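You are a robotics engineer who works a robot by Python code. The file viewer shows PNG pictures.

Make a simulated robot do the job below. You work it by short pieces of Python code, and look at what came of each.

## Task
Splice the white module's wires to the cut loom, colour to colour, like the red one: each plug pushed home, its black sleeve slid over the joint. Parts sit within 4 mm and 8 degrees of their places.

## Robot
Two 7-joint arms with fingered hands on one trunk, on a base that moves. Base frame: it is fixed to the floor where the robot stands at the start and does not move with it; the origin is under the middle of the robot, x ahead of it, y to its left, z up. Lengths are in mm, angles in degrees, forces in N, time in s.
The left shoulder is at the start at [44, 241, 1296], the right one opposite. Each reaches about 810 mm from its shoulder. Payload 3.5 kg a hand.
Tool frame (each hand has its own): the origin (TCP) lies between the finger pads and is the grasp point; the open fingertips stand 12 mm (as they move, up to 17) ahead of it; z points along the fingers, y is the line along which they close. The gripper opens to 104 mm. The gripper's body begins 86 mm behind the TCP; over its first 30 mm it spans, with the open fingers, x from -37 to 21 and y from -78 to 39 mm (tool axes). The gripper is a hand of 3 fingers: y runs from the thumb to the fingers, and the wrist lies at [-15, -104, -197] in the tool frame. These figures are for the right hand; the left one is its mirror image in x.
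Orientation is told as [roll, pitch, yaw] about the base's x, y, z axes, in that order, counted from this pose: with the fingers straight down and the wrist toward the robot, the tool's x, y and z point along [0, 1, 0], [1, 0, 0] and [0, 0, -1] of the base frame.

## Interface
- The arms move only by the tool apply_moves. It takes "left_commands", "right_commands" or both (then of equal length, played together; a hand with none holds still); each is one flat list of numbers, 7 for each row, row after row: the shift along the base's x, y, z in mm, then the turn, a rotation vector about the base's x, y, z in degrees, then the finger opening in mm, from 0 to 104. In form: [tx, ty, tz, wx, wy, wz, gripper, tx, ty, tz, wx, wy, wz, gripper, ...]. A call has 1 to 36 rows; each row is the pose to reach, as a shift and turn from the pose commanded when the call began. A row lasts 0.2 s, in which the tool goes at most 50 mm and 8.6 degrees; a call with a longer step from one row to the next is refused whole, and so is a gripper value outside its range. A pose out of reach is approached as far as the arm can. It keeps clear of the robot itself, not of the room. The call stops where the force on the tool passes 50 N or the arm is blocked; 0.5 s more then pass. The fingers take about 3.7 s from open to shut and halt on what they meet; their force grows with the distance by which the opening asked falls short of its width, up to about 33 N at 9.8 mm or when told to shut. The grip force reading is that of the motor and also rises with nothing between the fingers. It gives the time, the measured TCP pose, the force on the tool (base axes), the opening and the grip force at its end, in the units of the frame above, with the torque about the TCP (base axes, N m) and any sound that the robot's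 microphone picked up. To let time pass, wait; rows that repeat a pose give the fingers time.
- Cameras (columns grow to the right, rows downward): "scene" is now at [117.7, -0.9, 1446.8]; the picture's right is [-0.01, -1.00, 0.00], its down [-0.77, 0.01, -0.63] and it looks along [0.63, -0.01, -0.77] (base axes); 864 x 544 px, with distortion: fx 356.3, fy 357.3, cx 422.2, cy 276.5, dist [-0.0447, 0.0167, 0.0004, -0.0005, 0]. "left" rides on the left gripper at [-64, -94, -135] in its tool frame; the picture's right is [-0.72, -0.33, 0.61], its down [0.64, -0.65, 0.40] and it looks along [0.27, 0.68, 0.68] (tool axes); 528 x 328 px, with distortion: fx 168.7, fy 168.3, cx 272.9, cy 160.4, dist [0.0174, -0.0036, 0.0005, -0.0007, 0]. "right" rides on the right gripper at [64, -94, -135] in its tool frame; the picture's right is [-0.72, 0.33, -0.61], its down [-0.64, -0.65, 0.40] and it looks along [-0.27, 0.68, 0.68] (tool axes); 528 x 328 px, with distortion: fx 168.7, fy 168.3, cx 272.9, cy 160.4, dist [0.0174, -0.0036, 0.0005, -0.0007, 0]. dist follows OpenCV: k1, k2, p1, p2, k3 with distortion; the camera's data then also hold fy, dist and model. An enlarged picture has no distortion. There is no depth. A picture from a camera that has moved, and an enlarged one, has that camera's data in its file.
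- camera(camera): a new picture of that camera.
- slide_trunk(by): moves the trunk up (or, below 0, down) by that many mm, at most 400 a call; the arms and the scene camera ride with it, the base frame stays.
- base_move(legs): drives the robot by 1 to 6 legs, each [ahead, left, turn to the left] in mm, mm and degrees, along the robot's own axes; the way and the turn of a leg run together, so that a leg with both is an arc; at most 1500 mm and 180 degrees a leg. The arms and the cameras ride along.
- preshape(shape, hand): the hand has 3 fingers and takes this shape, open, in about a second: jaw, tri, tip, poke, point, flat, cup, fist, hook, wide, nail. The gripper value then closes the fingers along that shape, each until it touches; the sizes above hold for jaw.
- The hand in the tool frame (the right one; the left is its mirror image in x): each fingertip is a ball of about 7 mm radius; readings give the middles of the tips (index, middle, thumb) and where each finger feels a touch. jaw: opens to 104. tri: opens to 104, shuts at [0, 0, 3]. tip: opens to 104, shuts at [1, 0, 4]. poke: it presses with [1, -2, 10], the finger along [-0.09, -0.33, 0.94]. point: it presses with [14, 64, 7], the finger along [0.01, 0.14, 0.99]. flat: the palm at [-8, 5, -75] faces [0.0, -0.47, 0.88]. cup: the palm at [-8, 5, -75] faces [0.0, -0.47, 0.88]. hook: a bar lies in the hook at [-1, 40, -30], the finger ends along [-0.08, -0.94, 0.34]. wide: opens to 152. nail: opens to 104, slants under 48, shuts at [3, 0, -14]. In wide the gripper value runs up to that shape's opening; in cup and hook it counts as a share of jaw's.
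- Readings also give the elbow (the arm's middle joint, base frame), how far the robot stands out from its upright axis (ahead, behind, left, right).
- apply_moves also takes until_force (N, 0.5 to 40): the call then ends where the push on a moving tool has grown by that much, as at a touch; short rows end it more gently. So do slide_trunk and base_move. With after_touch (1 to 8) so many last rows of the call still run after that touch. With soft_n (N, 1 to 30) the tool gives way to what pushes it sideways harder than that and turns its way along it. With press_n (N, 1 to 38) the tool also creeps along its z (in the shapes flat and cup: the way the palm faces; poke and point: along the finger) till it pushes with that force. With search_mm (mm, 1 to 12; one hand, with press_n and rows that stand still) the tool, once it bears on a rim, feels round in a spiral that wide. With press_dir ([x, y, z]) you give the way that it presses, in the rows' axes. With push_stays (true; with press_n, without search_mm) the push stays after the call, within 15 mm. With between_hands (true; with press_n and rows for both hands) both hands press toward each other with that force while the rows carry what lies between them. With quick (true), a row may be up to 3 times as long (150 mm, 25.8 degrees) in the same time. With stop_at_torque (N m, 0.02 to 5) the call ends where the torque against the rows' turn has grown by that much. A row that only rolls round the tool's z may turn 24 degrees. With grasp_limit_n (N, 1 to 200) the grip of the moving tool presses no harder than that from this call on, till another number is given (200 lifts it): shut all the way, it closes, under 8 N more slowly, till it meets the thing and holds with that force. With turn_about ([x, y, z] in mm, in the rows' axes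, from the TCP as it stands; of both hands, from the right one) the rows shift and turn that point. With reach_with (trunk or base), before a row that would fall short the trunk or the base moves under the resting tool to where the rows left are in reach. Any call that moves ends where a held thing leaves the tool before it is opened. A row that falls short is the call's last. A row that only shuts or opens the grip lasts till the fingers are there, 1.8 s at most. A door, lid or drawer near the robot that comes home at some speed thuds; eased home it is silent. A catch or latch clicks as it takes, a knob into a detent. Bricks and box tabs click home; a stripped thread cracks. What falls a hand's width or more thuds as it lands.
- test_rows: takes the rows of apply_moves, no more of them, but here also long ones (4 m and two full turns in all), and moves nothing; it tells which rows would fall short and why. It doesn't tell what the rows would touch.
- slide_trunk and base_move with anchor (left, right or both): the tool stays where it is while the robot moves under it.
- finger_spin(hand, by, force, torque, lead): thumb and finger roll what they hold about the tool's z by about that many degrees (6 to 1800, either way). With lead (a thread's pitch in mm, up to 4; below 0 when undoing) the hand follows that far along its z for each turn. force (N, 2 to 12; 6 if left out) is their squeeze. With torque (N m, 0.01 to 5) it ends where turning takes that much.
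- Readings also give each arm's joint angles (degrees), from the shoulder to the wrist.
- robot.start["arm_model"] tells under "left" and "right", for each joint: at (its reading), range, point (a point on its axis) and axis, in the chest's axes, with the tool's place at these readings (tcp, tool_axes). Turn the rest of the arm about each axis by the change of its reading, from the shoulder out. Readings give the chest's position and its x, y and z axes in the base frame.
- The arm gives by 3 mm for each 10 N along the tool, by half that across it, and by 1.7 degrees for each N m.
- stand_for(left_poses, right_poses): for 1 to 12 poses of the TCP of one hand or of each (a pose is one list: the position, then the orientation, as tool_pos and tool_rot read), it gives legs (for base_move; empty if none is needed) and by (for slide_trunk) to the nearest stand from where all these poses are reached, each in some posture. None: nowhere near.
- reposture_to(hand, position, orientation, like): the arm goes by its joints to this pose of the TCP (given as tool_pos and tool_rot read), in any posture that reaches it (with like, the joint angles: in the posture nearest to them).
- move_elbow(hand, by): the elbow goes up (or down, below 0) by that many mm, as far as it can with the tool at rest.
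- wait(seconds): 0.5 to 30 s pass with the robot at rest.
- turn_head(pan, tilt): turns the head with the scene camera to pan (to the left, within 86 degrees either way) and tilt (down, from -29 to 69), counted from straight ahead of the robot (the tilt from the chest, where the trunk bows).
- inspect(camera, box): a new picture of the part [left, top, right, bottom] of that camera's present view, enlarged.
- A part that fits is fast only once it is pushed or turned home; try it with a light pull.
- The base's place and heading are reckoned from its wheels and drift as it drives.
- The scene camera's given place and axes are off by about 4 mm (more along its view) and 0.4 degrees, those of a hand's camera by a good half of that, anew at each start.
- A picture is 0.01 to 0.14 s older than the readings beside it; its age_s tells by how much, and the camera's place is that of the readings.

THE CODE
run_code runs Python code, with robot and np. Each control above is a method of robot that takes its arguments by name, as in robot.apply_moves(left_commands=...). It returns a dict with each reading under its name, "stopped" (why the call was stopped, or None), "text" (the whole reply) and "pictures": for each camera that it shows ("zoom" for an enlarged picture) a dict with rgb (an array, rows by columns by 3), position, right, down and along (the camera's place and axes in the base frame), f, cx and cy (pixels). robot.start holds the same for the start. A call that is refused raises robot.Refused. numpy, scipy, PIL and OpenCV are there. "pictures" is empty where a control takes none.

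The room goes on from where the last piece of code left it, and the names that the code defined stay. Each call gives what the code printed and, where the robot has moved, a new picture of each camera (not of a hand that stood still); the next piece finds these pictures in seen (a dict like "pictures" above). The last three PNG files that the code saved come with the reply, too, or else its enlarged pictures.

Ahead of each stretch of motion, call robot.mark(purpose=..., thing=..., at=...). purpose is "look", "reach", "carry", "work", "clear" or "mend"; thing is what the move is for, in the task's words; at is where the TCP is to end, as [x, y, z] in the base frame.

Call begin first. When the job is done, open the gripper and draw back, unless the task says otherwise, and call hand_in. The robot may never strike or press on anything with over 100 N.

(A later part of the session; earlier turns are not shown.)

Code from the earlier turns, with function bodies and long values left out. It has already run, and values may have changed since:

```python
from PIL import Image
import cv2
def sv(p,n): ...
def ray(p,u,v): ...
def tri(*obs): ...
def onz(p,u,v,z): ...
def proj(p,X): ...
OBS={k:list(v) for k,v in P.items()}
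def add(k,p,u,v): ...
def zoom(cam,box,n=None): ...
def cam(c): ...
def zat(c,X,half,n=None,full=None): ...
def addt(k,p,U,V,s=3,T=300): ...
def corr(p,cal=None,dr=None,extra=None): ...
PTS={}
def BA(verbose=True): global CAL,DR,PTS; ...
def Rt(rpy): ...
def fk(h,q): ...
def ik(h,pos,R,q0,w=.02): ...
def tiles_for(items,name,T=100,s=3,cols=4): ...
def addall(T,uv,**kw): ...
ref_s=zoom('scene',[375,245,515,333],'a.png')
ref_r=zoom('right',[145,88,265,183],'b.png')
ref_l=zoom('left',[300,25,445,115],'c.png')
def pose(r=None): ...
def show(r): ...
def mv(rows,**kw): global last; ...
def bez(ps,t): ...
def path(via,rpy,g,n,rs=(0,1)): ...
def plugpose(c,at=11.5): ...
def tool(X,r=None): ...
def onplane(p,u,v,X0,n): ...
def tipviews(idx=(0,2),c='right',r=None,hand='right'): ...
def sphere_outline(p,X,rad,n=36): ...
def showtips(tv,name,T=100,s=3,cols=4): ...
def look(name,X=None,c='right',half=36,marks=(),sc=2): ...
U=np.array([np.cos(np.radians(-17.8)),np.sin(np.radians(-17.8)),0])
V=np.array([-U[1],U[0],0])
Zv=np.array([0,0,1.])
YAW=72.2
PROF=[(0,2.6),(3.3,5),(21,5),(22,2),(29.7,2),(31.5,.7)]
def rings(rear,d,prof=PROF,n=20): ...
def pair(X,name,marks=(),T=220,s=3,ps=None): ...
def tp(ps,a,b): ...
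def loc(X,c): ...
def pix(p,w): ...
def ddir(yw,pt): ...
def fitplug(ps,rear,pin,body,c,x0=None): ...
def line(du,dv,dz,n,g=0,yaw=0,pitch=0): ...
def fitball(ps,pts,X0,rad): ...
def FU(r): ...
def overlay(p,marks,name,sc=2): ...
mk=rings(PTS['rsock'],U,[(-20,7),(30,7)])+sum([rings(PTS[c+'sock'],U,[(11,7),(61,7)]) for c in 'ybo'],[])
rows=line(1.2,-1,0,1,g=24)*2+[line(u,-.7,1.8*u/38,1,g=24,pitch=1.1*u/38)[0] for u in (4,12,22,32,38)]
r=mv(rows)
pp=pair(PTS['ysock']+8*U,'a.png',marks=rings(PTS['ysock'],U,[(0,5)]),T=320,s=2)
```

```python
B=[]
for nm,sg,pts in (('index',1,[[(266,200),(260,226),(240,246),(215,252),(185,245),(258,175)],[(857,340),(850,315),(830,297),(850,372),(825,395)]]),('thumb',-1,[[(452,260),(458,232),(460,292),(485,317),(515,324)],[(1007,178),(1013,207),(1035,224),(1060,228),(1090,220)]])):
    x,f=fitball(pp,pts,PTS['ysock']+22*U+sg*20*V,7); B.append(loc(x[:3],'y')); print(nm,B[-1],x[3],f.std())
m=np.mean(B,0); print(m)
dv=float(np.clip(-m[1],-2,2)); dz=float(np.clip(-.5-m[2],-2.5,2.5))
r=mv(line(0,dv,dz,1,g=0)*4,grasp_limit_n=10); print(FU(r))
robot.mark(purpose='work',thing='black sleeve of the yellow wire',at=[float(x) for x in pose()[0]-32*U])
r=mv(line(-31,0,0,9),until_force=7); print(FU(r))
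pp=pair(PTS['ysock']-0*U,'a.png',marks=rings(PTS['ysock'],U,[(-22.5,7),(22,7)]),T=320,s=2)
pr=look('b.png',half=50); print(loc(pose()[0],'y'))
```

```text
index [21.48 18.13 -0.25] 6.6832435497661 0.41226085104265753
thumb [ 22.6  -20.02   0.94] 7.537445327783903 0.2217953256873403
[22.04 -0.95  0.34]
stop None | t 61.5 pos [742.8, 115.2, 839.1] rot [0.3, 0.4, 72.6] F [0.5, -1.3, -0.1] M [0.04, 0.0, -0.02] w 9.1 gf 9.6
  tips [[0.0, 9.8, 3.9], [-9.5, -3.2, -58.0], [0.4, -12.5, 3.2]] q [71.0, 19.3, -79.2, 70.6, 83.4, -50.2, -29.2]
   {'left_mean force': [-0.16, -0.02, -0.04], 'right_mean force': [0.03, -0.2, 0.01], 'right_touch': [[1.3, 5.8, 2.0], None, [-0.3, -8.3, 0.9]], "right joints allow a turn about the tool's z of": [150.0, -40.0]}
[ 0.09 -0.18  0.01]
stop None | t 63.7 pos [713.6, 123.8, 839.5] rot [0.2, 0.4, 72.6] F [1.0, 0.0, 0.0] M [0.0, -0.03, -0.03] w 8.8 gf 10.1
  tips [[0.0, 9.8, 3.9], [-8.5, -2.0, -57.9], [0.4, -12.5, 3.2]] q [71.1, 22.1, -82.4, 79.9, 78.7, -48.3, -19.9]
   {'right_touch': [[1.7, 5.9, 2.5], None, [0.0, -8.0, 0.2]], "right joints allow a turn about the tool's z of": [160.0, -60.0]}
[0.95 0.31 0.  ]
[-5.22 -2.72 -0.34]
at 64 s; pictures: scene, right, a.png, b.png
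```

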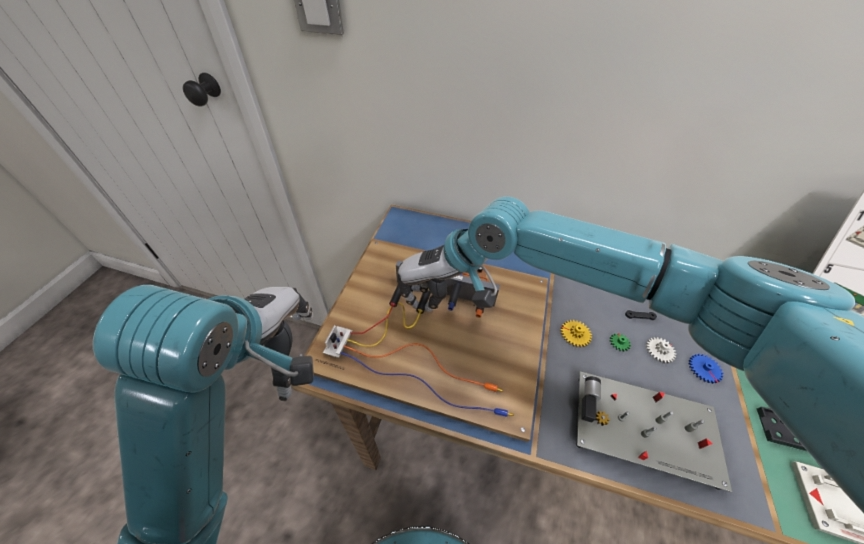

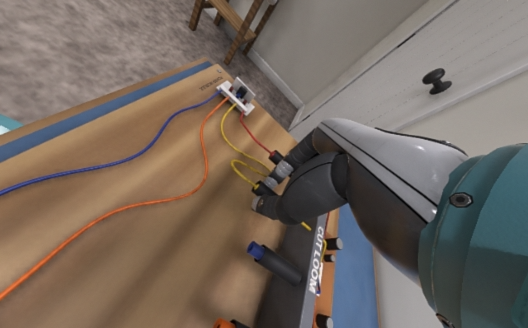

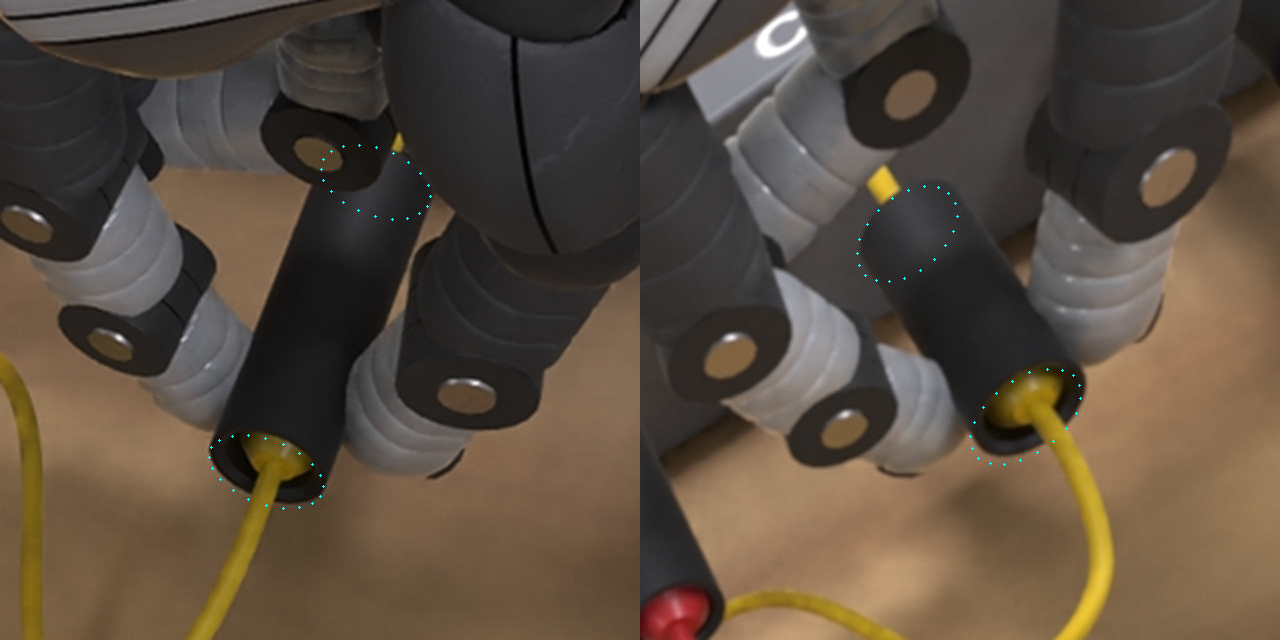

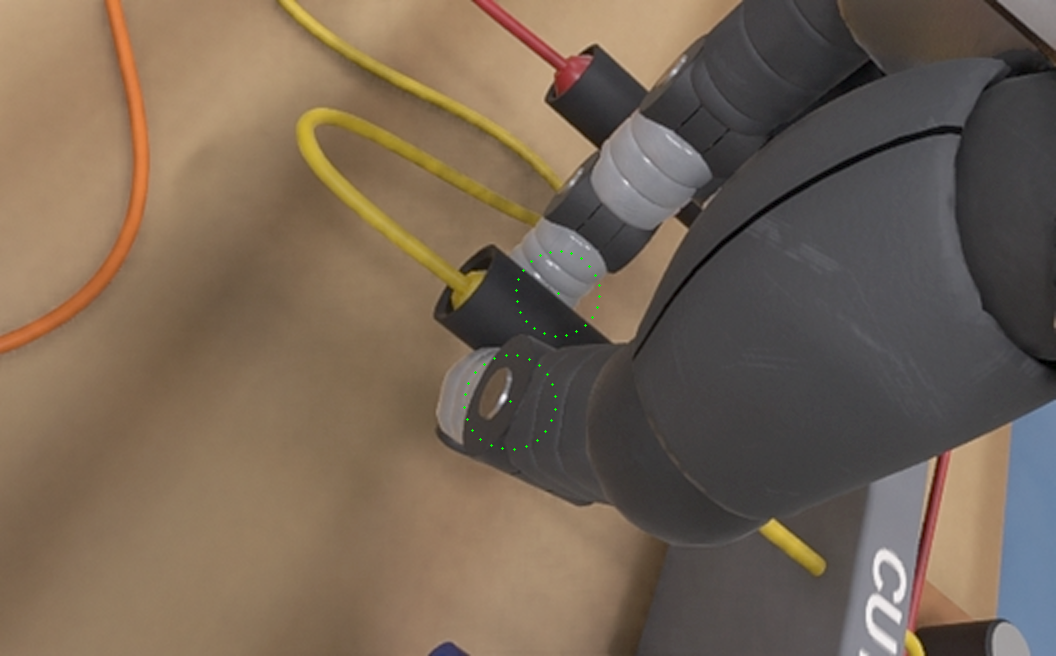

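```python
p=zat('scene',(PTS['orear']+PTS['btip'])/2,36,full=corr(cam('scene')))
overlay(p,rings(PTS['orear'],plugpose('o')[2])+rings(PTS['brear'],plugpose('b')[2]),'a.png',1)
g,yaw,d=plugpose('o',10.5); tgt=g+1*d; tgt[2]=812
p0,_=pose()
rows=path([p0+[0,0,50],p0+[-10,0,75],[tgt[0],tgt[1],890],[tgt[0],tgt[1],860],tgt],[0,-3.5,yaw],20,22,rs=(.15,.92))
for w in rows[:12]: print(loc(p0+w[:3],'y'),w[3:6])
rows=np.vstack([[0,0,0,0,0,0,20],rows])
print(robot.test_rows(right_commands=[float(x) for x in rows.ravel()])['text'], np.abs(np.diff(rows,axis=0)).max(0))
```

```text
[-5.29 -2.77  5.92] [ 0. -0. -0.]
[-5.65 -3.05 13.08] [ 0. -0. -0.]
[-6.54 -3.95 20.68] [ 0. -0. -0.]
[-8.28 -5.94 28.27] [ 0.04 -0.09 -2.13]
[-11.19  -9.55  35.38] [ 0.11 -0.26 -5.9 ]
[-15.53 -15.26  41.57] [  0.2   -0.45 -10.45]
[-21.44 -23.37  46.47] [  0.3   -0.68 -15.64]
[-28.89 -33.92  49.8 ] [  0.41  -0.93 -21.38]
[-37.68 -46.65  51.36] [  0.53  -1.2  -27.55]
[-47.41 -61.02  51.1 ] [  0.65  -1.48 -34.03]
[-57.57 -76.24  49.03] [  0.78  -1.77 -40.71]
[-67.58 -91.41  45.3 ] [  0.91  -2.06 -47.47]
every row is in reach
right fingertips at the last pose, as now bent (base frame): [[585.0, 14.0, 809.0], [567.0, 10.0, 870.0], [563.0, 20.0, 808.0]] [14.33 11.39  8.47  0.13  0.29  6.77  0.  ]
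at 64 s; pictures: scene, a.png
```

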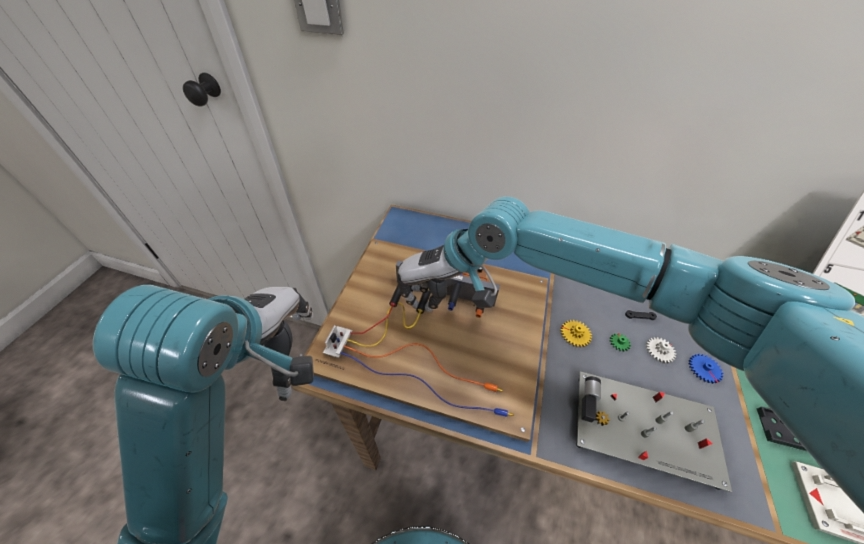

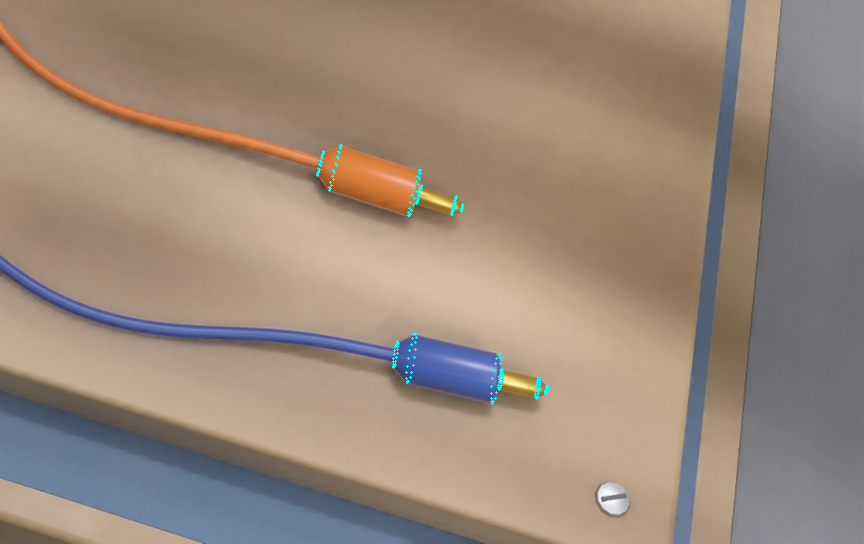

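```python
tgt[2]=815
rows=path([p0+[0,0,50],p0+[-10,0,75],[tgt[0],tgt[1],890],[tgt[0],tgt[1],860],tgt],[0,-3.5,yaw],22,22,rs=(.15,.92))
robot.mark(purpose='clear',thing='black sleeve of the yellow wire',at=[float(x) for x in p0])
r=mv([[0,0,0,0,0,0,22]])
if r['right_width']>17 and r['right_finger_force']<2:
    robot.mark(purpose='reach',thing='orange plug',at=[float(tgt[0]),float(tgt[1]),805])
    r=mv(rows)
    pr=look('a.png',marks=rings(PTS['orear'],plugpose('o')[2]),half=36); pl=look('b.png',c='left',half=27,marks=[PTS['orear'],PTS['otip']])
    print(tool(PTS['orear']),tool(PTS['otip']))
    zoom('scene',[375,245,515,333],'c.png')
```

```text
stop None | t 66.1 pos [713.6, 123.6, 839.8] rot [0.2, 0.4, 72.6] F [-0.1, 1.2, -1.1] M [0.0, 0.01, 0.03] w 20.0 gf 0.1
  tips [[0.8, 18.6, 4.6], [-8.0, -4.6, -46.7], [-0.1, -19.2, 3.0]] q [71.1, 22.1, -82.3, 79.9, 78.7, -48.4, -20.0]
   {'left_mean force': [0.08, -0.01, -0.03], 'right_mean force': [0.12, -0.02, -0.57], "right joints allow a turn about the tool's z of": [160.0, -60.0]}
stop None | t 70.9 pos [574.5, 15.4, 815.1] rot [0.2, -3.6, -19.6] F [-0.7, 0.3, -0.4] M [0.06, 0.04, -0.01] w 20.0 gf 0.0
  tips [[0.8, 18.6, 4.6], [-8.0, -4.6, -46.7], [-0.1, -19.2, 3.0]] q [45.0, 30.3, -83.3, 125.3, 0.9, -107.5, 99.4]
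   {"right joints allow a turn about the tool's z of": [10.0, -100.0]}
[12.08 -0.39 13.59] [-19.45  -0.23  13.96]
at 71 s; pictures: scene, right, a.png, b.png, c.png
```

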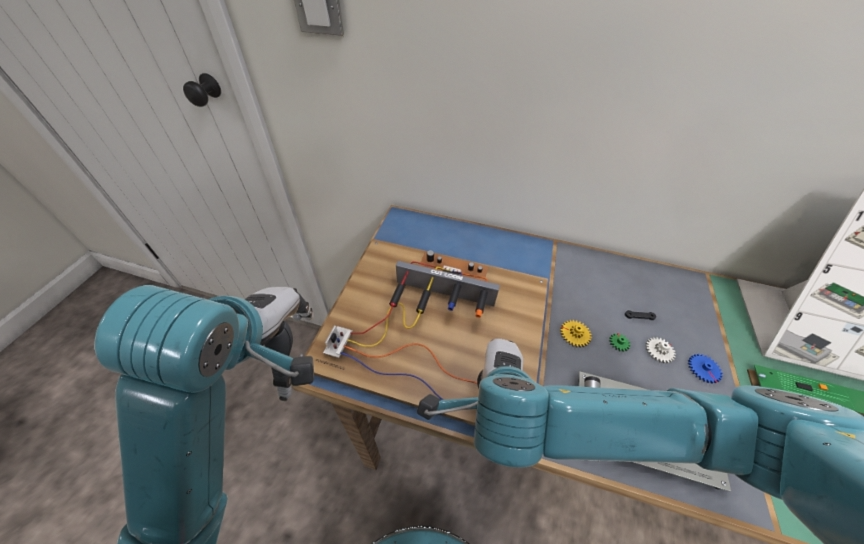

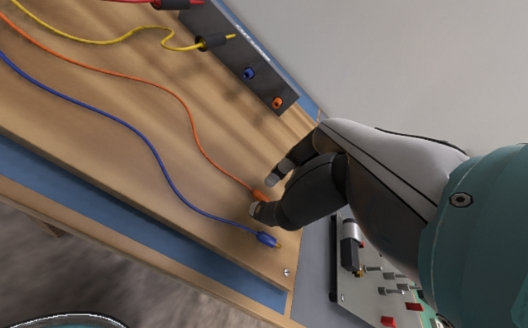

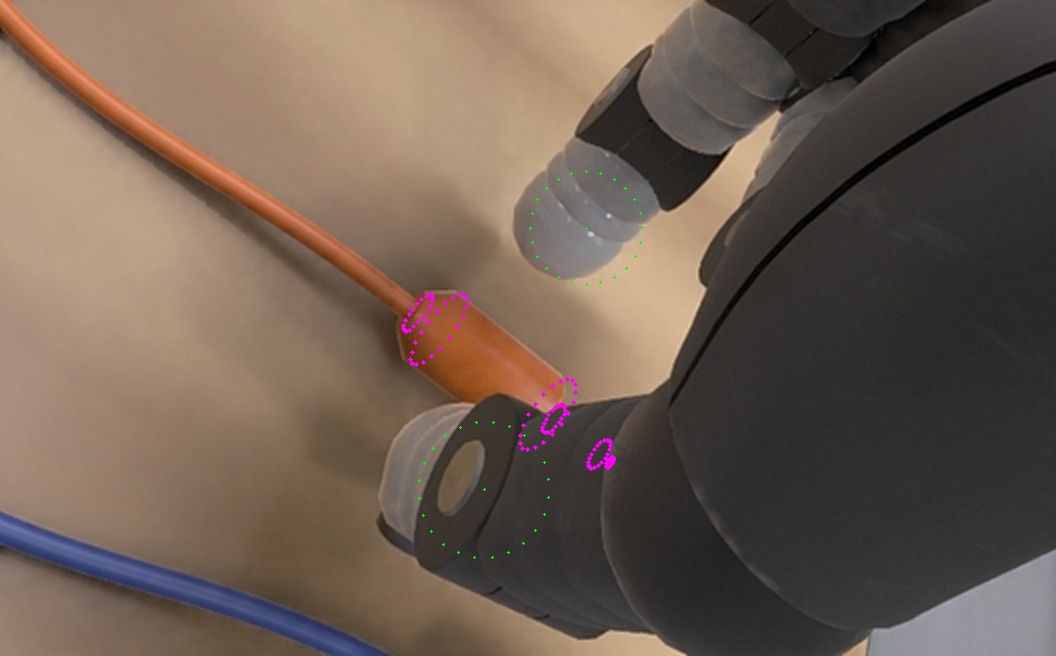

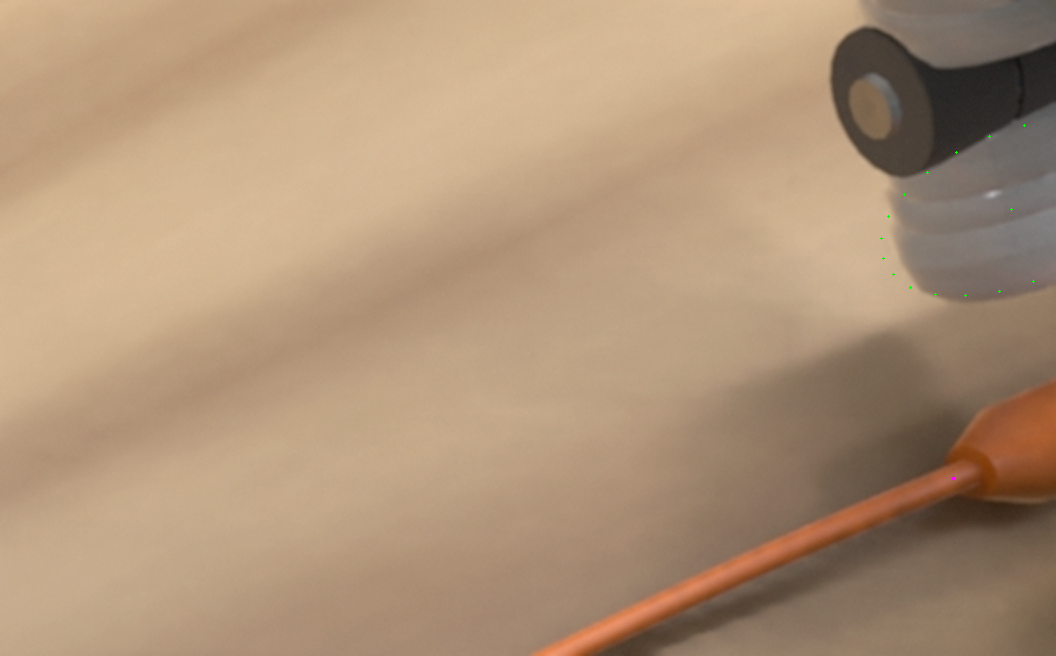

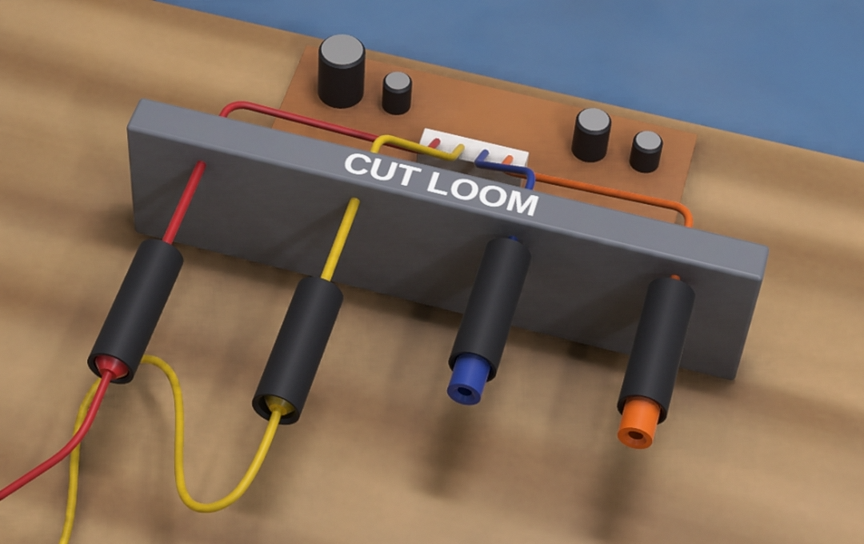

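```python
r=mv([[0,0,-z,0,0,0,22] for z in (4,7,8.7)],until_force=4)
r=mv([[0,0,0,0,0,0,22]]*3+[[0,0,0,0,0,0,0]]*3,press_n=4,grasp_limit_n=25)
pr=look('a.png',half=36); pl=look('b.png',c='left',half=27)
```

```text
stop None | t 71.7 pos [574.7, 15.8, 808.3] rot [0.0, -3.8, -19.5] F [-0.8, 0.3, 4.9] M [0.05, 0.11, 0.02] w 20.1 gf 0.0
  tips [[0.8, 18.6, 4.6], [-8.0, -4.6, -46.7], [-0.1, -19.2, 3.0]] q [44.3, 30.3, -83.7, 124.1, 0.1, -106.3, 99.6]
   {'right_touch': [None, None, [2.1, -21.7, 11.7]], "right joints allow a turn about the tool's z of": [10.0, -100.0]}
stop None | t 74.1 pos [574.6, 15.7, 808.0] rot [0.1, -3.7, -19.6] F [-0.5, -1.7, 3.0] M [0.01, 0.01, 0.0] w 1.7 gf 4.6
  tips [[3.1, 7.0, 5.1], [-8.1, -4.1, -48.7], [0.0, -10.3, 2.4]] q [44.2, 30.3, -83.7, 124.1, 0.0, -106.3, 99.6]
   {'left_mean force': [-0.02, -0.11, 0.03], 'right_mean force': [-0.54, -0.27, 3.73], 'right_touch': [[1.5, 2.9, 6.7], None, [0.5, -6.5, 6.1]], "right joints allow a turn about the tool's z of": [10.0, -100.0]}
at 74 s; pictures: scene, right, a.png, b.png
```

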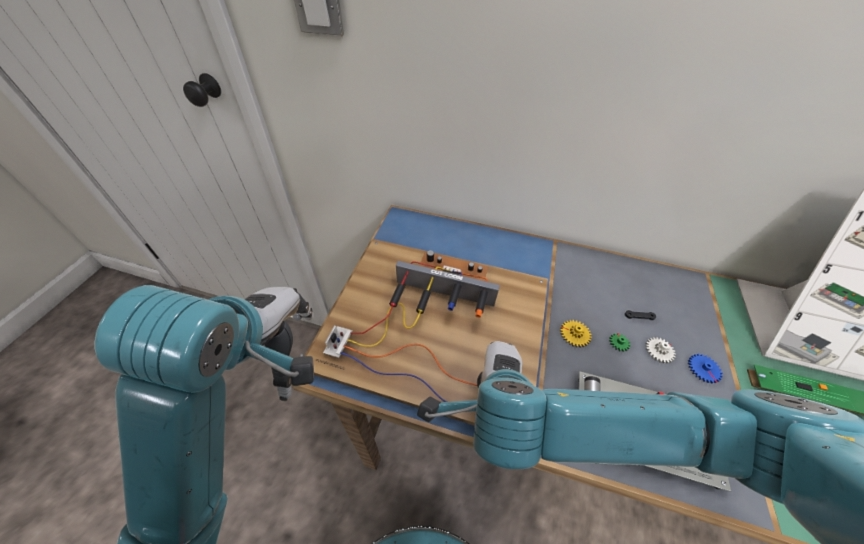

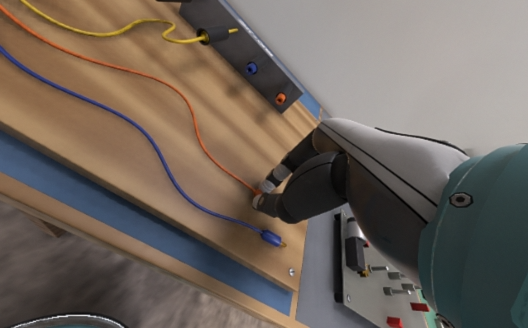

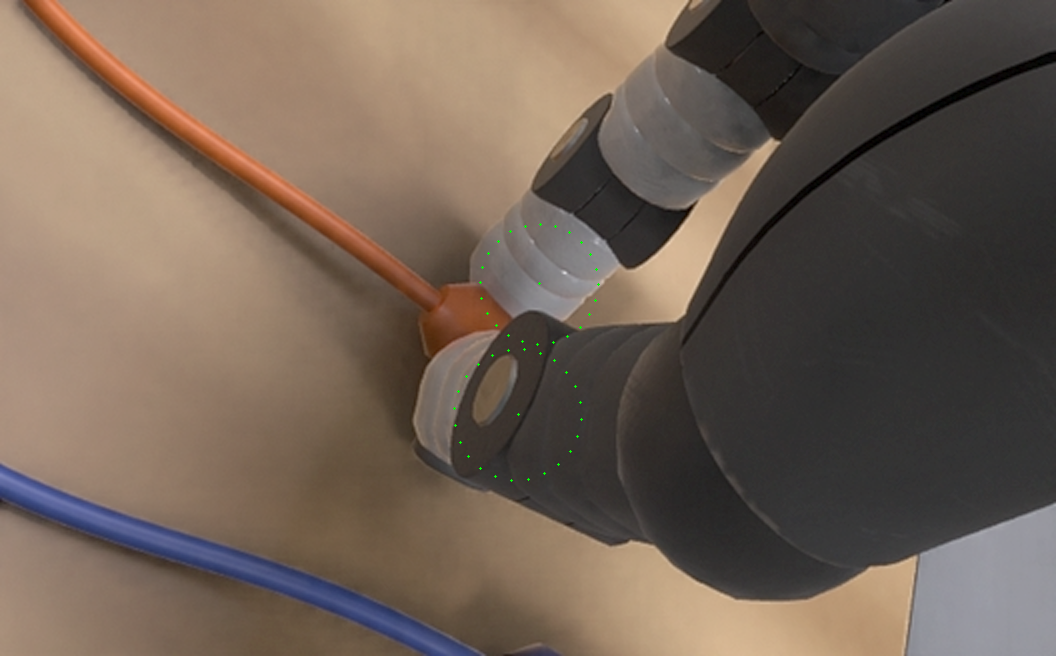

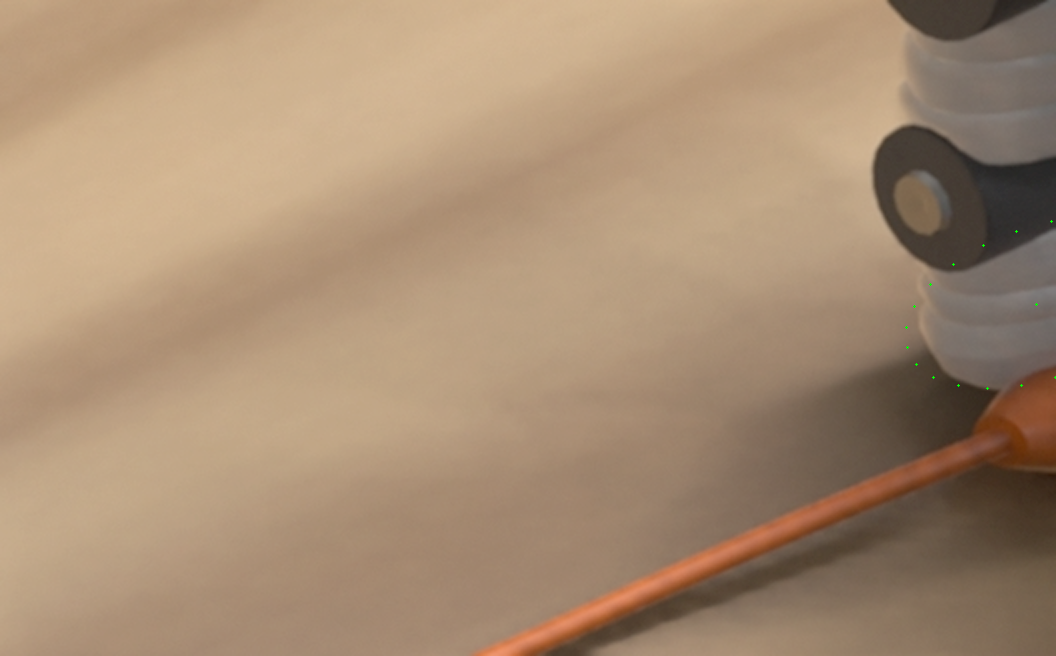

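```python
tgt=PTS['osock']-27*U-1*V+7*Zv
robot.mark(purpose='carry',thing='orange plug',at=[float(x) for x in tgt])
p0,_=pose()
rows=path([p0+[0,0,45],p0+[5,15,65],tgt-40*U+8*Zv,tgt],[-1,0,YAW+.3],0,20,rs=(.1,.95))
t=robot.test_rows(right_commands=[float(x) for x in rows.ravel()])['text']; print(t)
if t.startswith('every'):
    r=mv(rows)
    pp=pair(PTS['osock']-18*U,'a.png',marks=rings(PTS['osock'],U,[(0,5)])); pr=look('b.png',half=45)
```

```text
every row is in reach
right fingertips at the last pose, as now bent (base frame): [[663.0, 44.0, 840.0], [668.0, 31.0, 895.0], [660.0, 27.0, 842.0]]
stop None | t 78.5 pos [662.9, 36.7, 844.1] rot [-0.9, 0.0, 72.6] F [0.4, 0.4, 0.0] M [-0.01, 0.01, -0.02] w 0.6 gf 4.6
  tips [[3.1, 7.0, 5.1], [-8.0, -3.9, -50.6], [0.8, -11.0, 3.3]] q [79.2, 41.7, -97.0, 100.9, 81.2, -37.9, -15.5]
   {'right_touch': [[2.3, 3.1, 7.6], None, [1.6, -5.8, 7.3]], "right joints allow a turn about the tool's z of": [170.0, -160.0]}
at 79 s; pictures: scene, right, a.png, b.png
```

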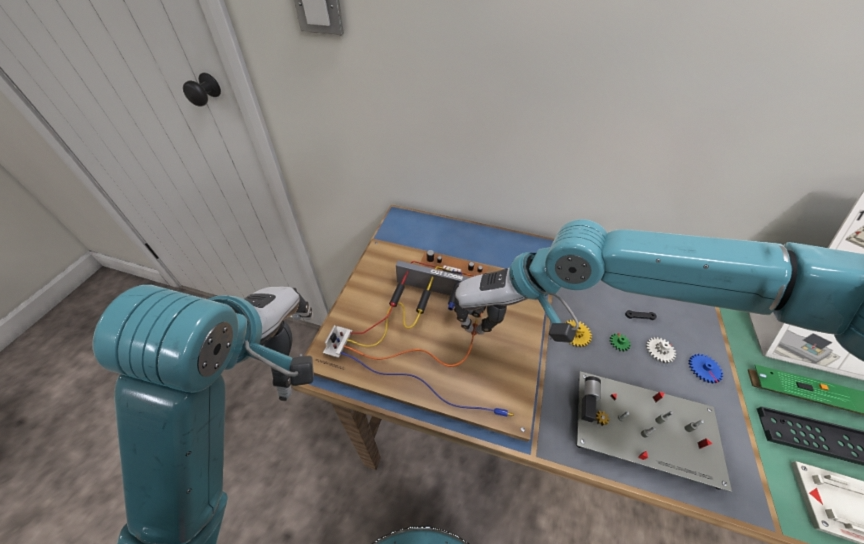

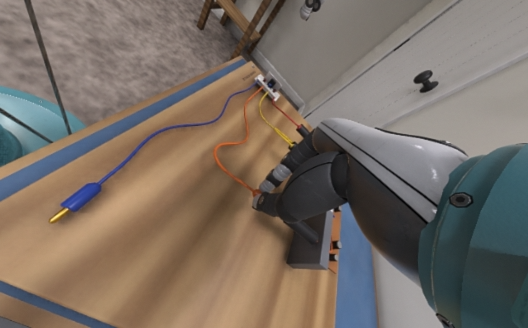

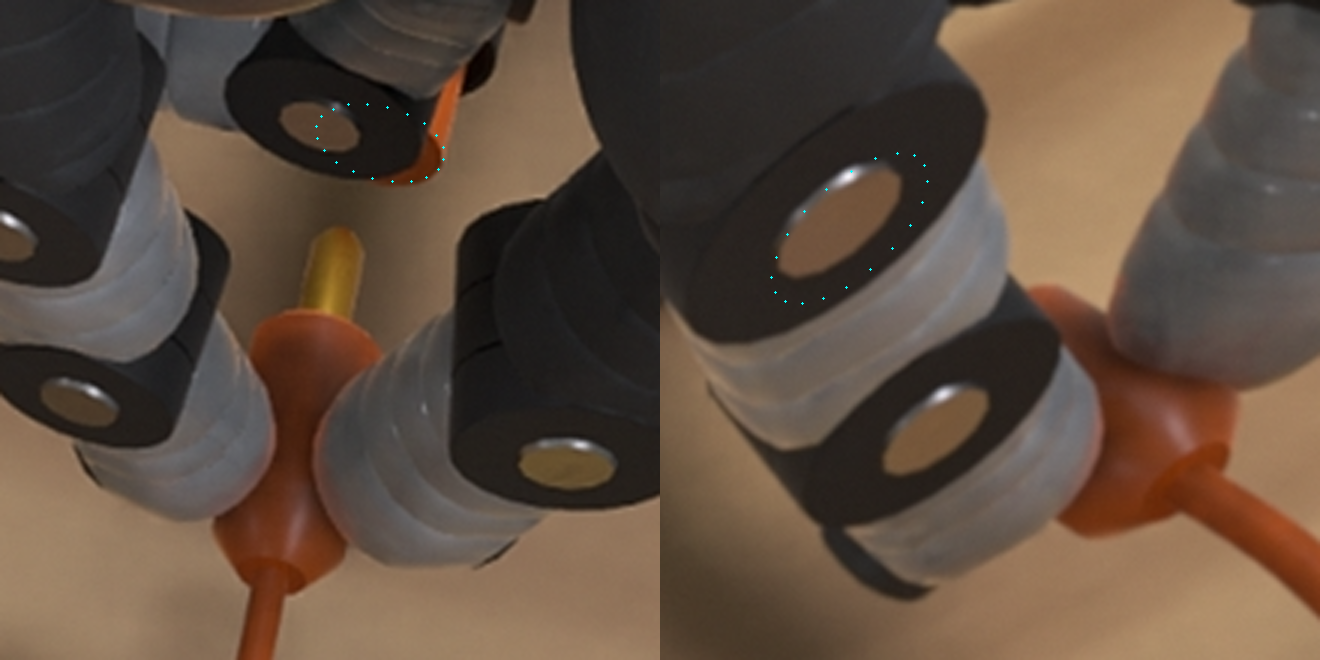

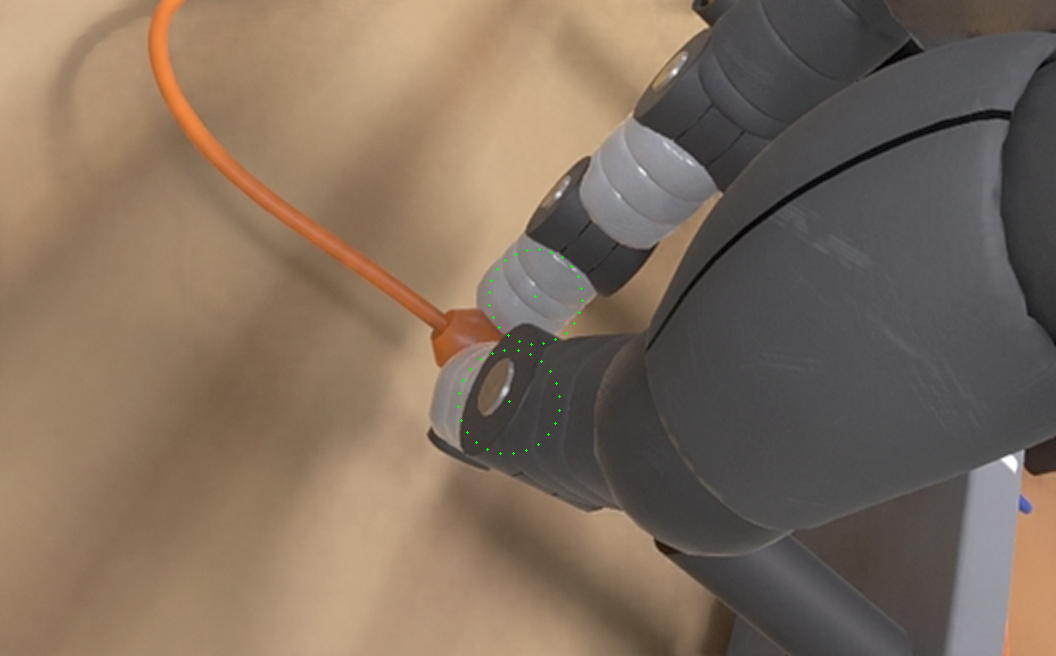

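```python
PROF[:]=[(0,2.6),(3.3,5),(21,4.9),(21.8,1.9),(29.9,1.9),(31.7,.7)]
rear,d,ang=fitplug(pp,[(272,575),(1185,478)],[[(303,300),(309,251),(362,259),(353,310),(340,228)],[]],[[(251,350),(215,522),(345,550),(381,356),(310,311)],[(1238,405),(1085,536),(1060,519),(1060,289),(1100,313)]],'o')
pair(PTS['osock']-18*U,'a.png',marks=rings(rear,d)+rings(PTS['osock'],U,[(0,5)]),ps=pp)
# where the two still cameras put each socket mouth
for c in 'ybo':
    ob=[(corr(p),u,v) for p,u,v in OBS[c+'sock'] if p['ep']==1 and p['cam']!='right']; print(c,loc(tri(*ob)[0],c))
print(pp[0]['position'],pp[0]['along'],ref_s['position'],ref_s['along']); print(pp[1]['position'],pp[1]['along'],ref_l['position'],ref_l['along'])
pb=pair(PTS['ysock']-22*U,'b.png',marks=rings(PTS['ysock'],U,[(-22.5,7)])+rings(PTS['rsock'],U,[(-22.5,7)])+[PTS['redexit']],T=320,s=2)
overlay(ref_l,rings(PTS['rsock'],U,[(-22.5,7)])+[PTS['redexit']]+rings(PTS['osock'],U,[(0,5)])+rings(PTS['bsock'],U,[(0,5)]),'c.png',2)
```

```text
rear [-39.57  -0.07  -0.72] [0.02, 0.02]
res [-0.07  0.44 -0.35  0.97  0.13  0.51  0.2  -0.1  -0.48 -0.49 -0.44 -0.76 -0.01 -0.02 -0.2   0.39 -0.57  0.35 -0.3 ]
rear [-39.62  -0.08  -0.73] tip [-8.16  1.16 -1.67] yaw,pitch [ 2.26 -1.71]
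y [-0.03  0.06 -0.49]
b [-0.52  0.09  0.37]
o [-0.32  0.03  0.12]
[ 345.3  129.1 1355.5] [ 0.63 -0.01 -0.77] [ 345.2  129.1 1355.9] [ 0.63 -0.01 -0.77]
[ 487.6  231.  1066.5] [ 0.66  0.27 -0.7 ] [ 487.6  231.5 1066.5] [ 0.66  0.27 -0.7 ]
at 79 s; pictures: a.png, b.png, c.png
```

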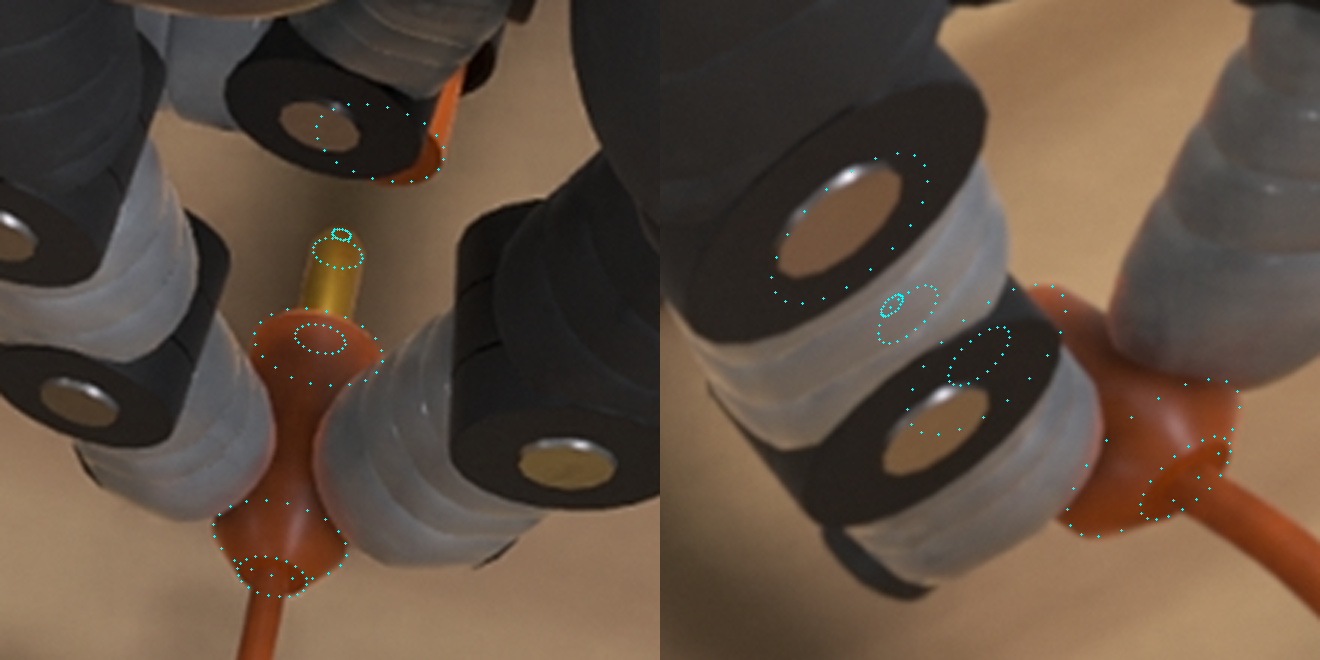

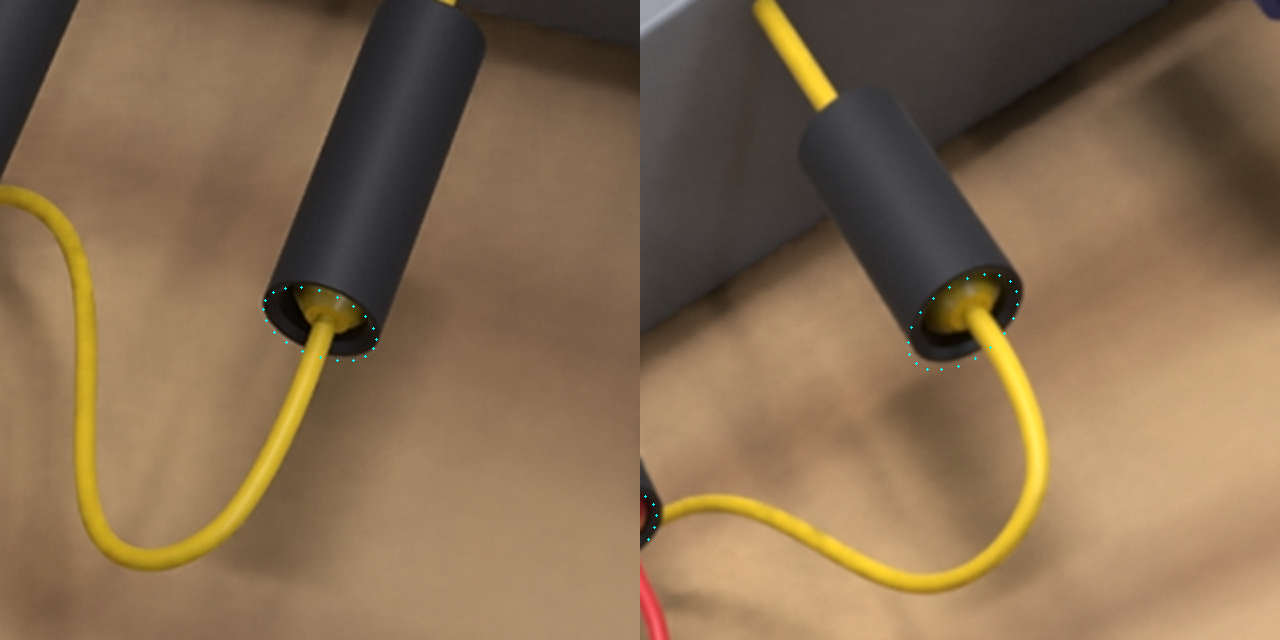

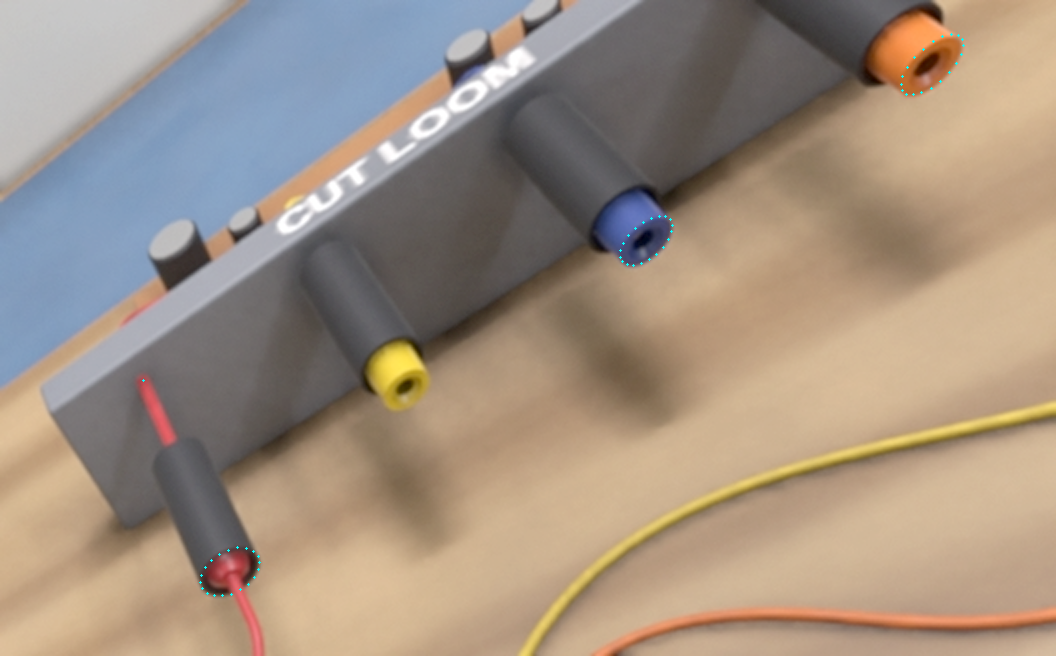

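```python
r=mv(line(6,-.4,1.3,3,yaw=-2.2,pitch=1.6),until_force=2.5)
pp=pair(PTS['osock']-14*U,'a.png',marks=rings(PTS['osock'],U,[(0,5)]))
```

```text
stop None | t 79.6 pos [667.7, 34.9, 846.0] rot [-2.7, -0.1, 70.5] F [-0.7, -0.2, 1.5] M [0.0, 0.01, 0.01] w 0.6 gf 5.0
  tips [[3.1, 7.0, 5.1], [-8.0, -3.9, -50.6], [0.8, -11.0, 3.3]] q [79.2, 42.1, -97.1, 102.2, 75.7, -37.4, -9.9]
   {'right_touch': [[2.3, 3.0, 7.2], None, [1.4, -5.8, 6.6]], "right joints allow a turn about the tool's z of": [170.0, -160.0]}
at 80 s; pictures: scene, right, a.png
```

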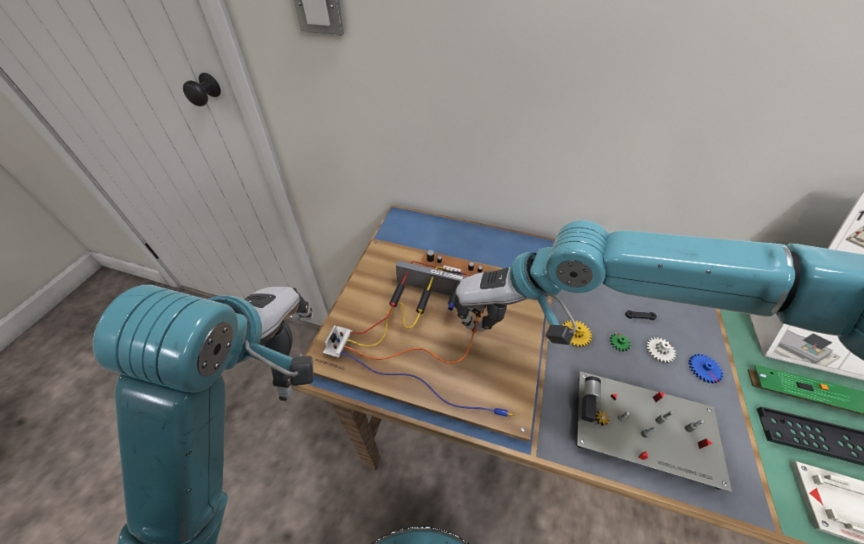

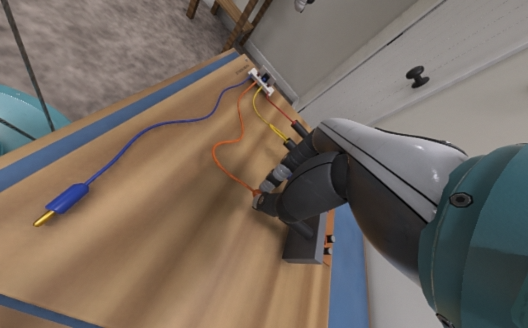

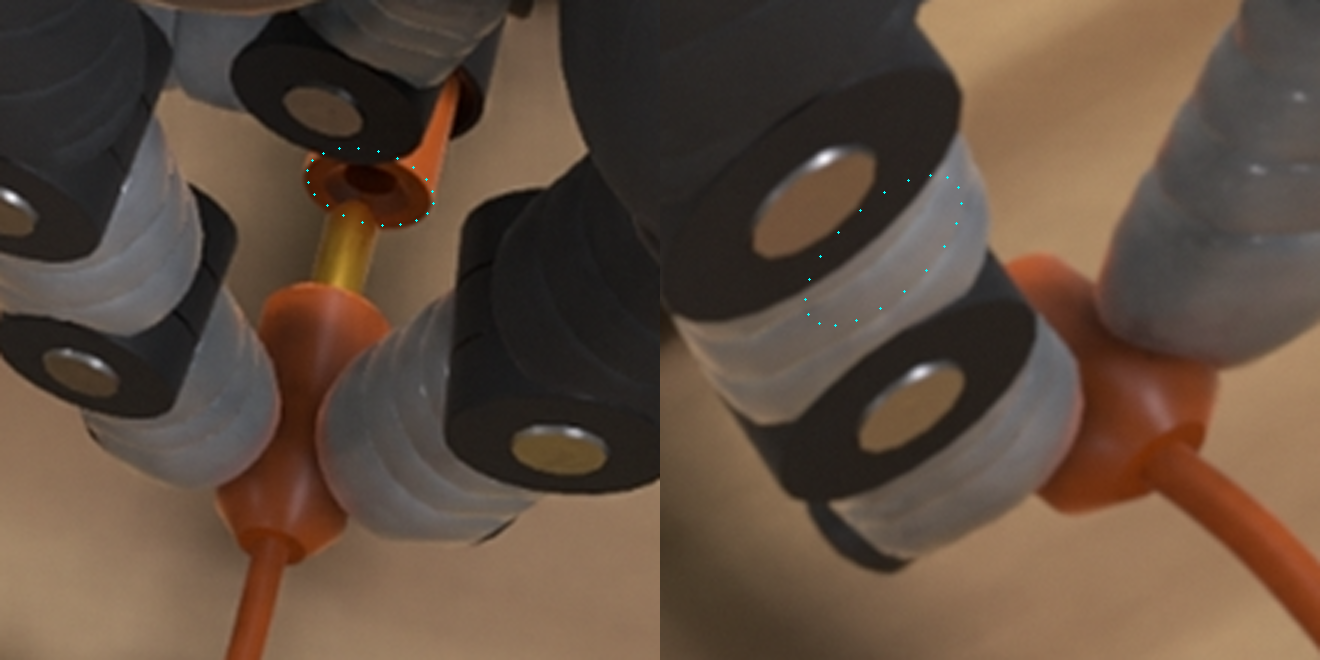

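```python
rear,d,ang=fitplug(pp,[(271,546),(1161,456)],[[(314,272),(326,222),(376,232),(364,286),(356,201)],[]],[[(261,320),(217,492),(347,522),(391,330),(320,283)],[(1218,380),(1065,512),(1038,494),(1040,254),(1090,280)]],'o')
tip=loc(rear+31.7*d,'o'); mid=loc(rear+24*d,'o')
if abs(tip[1])<1.5 and abs(tip[2])<1.5:
    dv=-mid[1]+.1; dz=.2-mid[2]; L=5.2-tip[0]
    robot.mark(purpose='work',thing='orange plug',at=[float(x) for x in pose()[0]+L*U])
    rows=[line(u,dv,dz,1)[0] for u in np.linspace(1,L,7)]
    r=mv(rows,until_force=2.5); print(FU(r))
    pp=pair(PTS['osock']-10*U,'a.png',marks=rings(PTS['osock'],U,[(0,5)]))
```

```text
rear [-34.34   0.64   0.64] [0.04, 0.04]
res [ 0.28  0.26  0.1   0.27  0.14  0.54  0.38  0.1  -0.23 -0.09 -0.1  -0.23 -0.1   0.2   0.09  0.38 -0.03 -0.68  0.61]
rear [-34.23   0.52   0.43] tip [-2.73  0.62  0.46] yaw,pitch [0.17 0.05]
stop stopped in row 5 (right hand): the held thing left the tool; the commanded pose is now the measured one | t 80.8 pos [673.0, 33.9, 844.2] rot [-2.7, -0.1, 70.4] F [-0.1, 1.0, -0.9] M [0.0, -0.02, 0.02] w 0.1 gf 9.0
  tips [[1.9, 3.1, 3.6], [-8.0, -3.9, -50.6], [-0.7, -6.9, 2.1]] q [79.2, 42.0, -96.9, 101.1, 77.1, -37.3, -11.5]
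   {"right joints allow a turn about the tool's z of": [170.0, -160.0], 'stopped in row 5 (right hand)': 'the held thing left the tool; the commanded pose is now the measured one'}
[-0.4   0.92 -0.9 ]
at 81 s; pictures: scene, right, a.png
```

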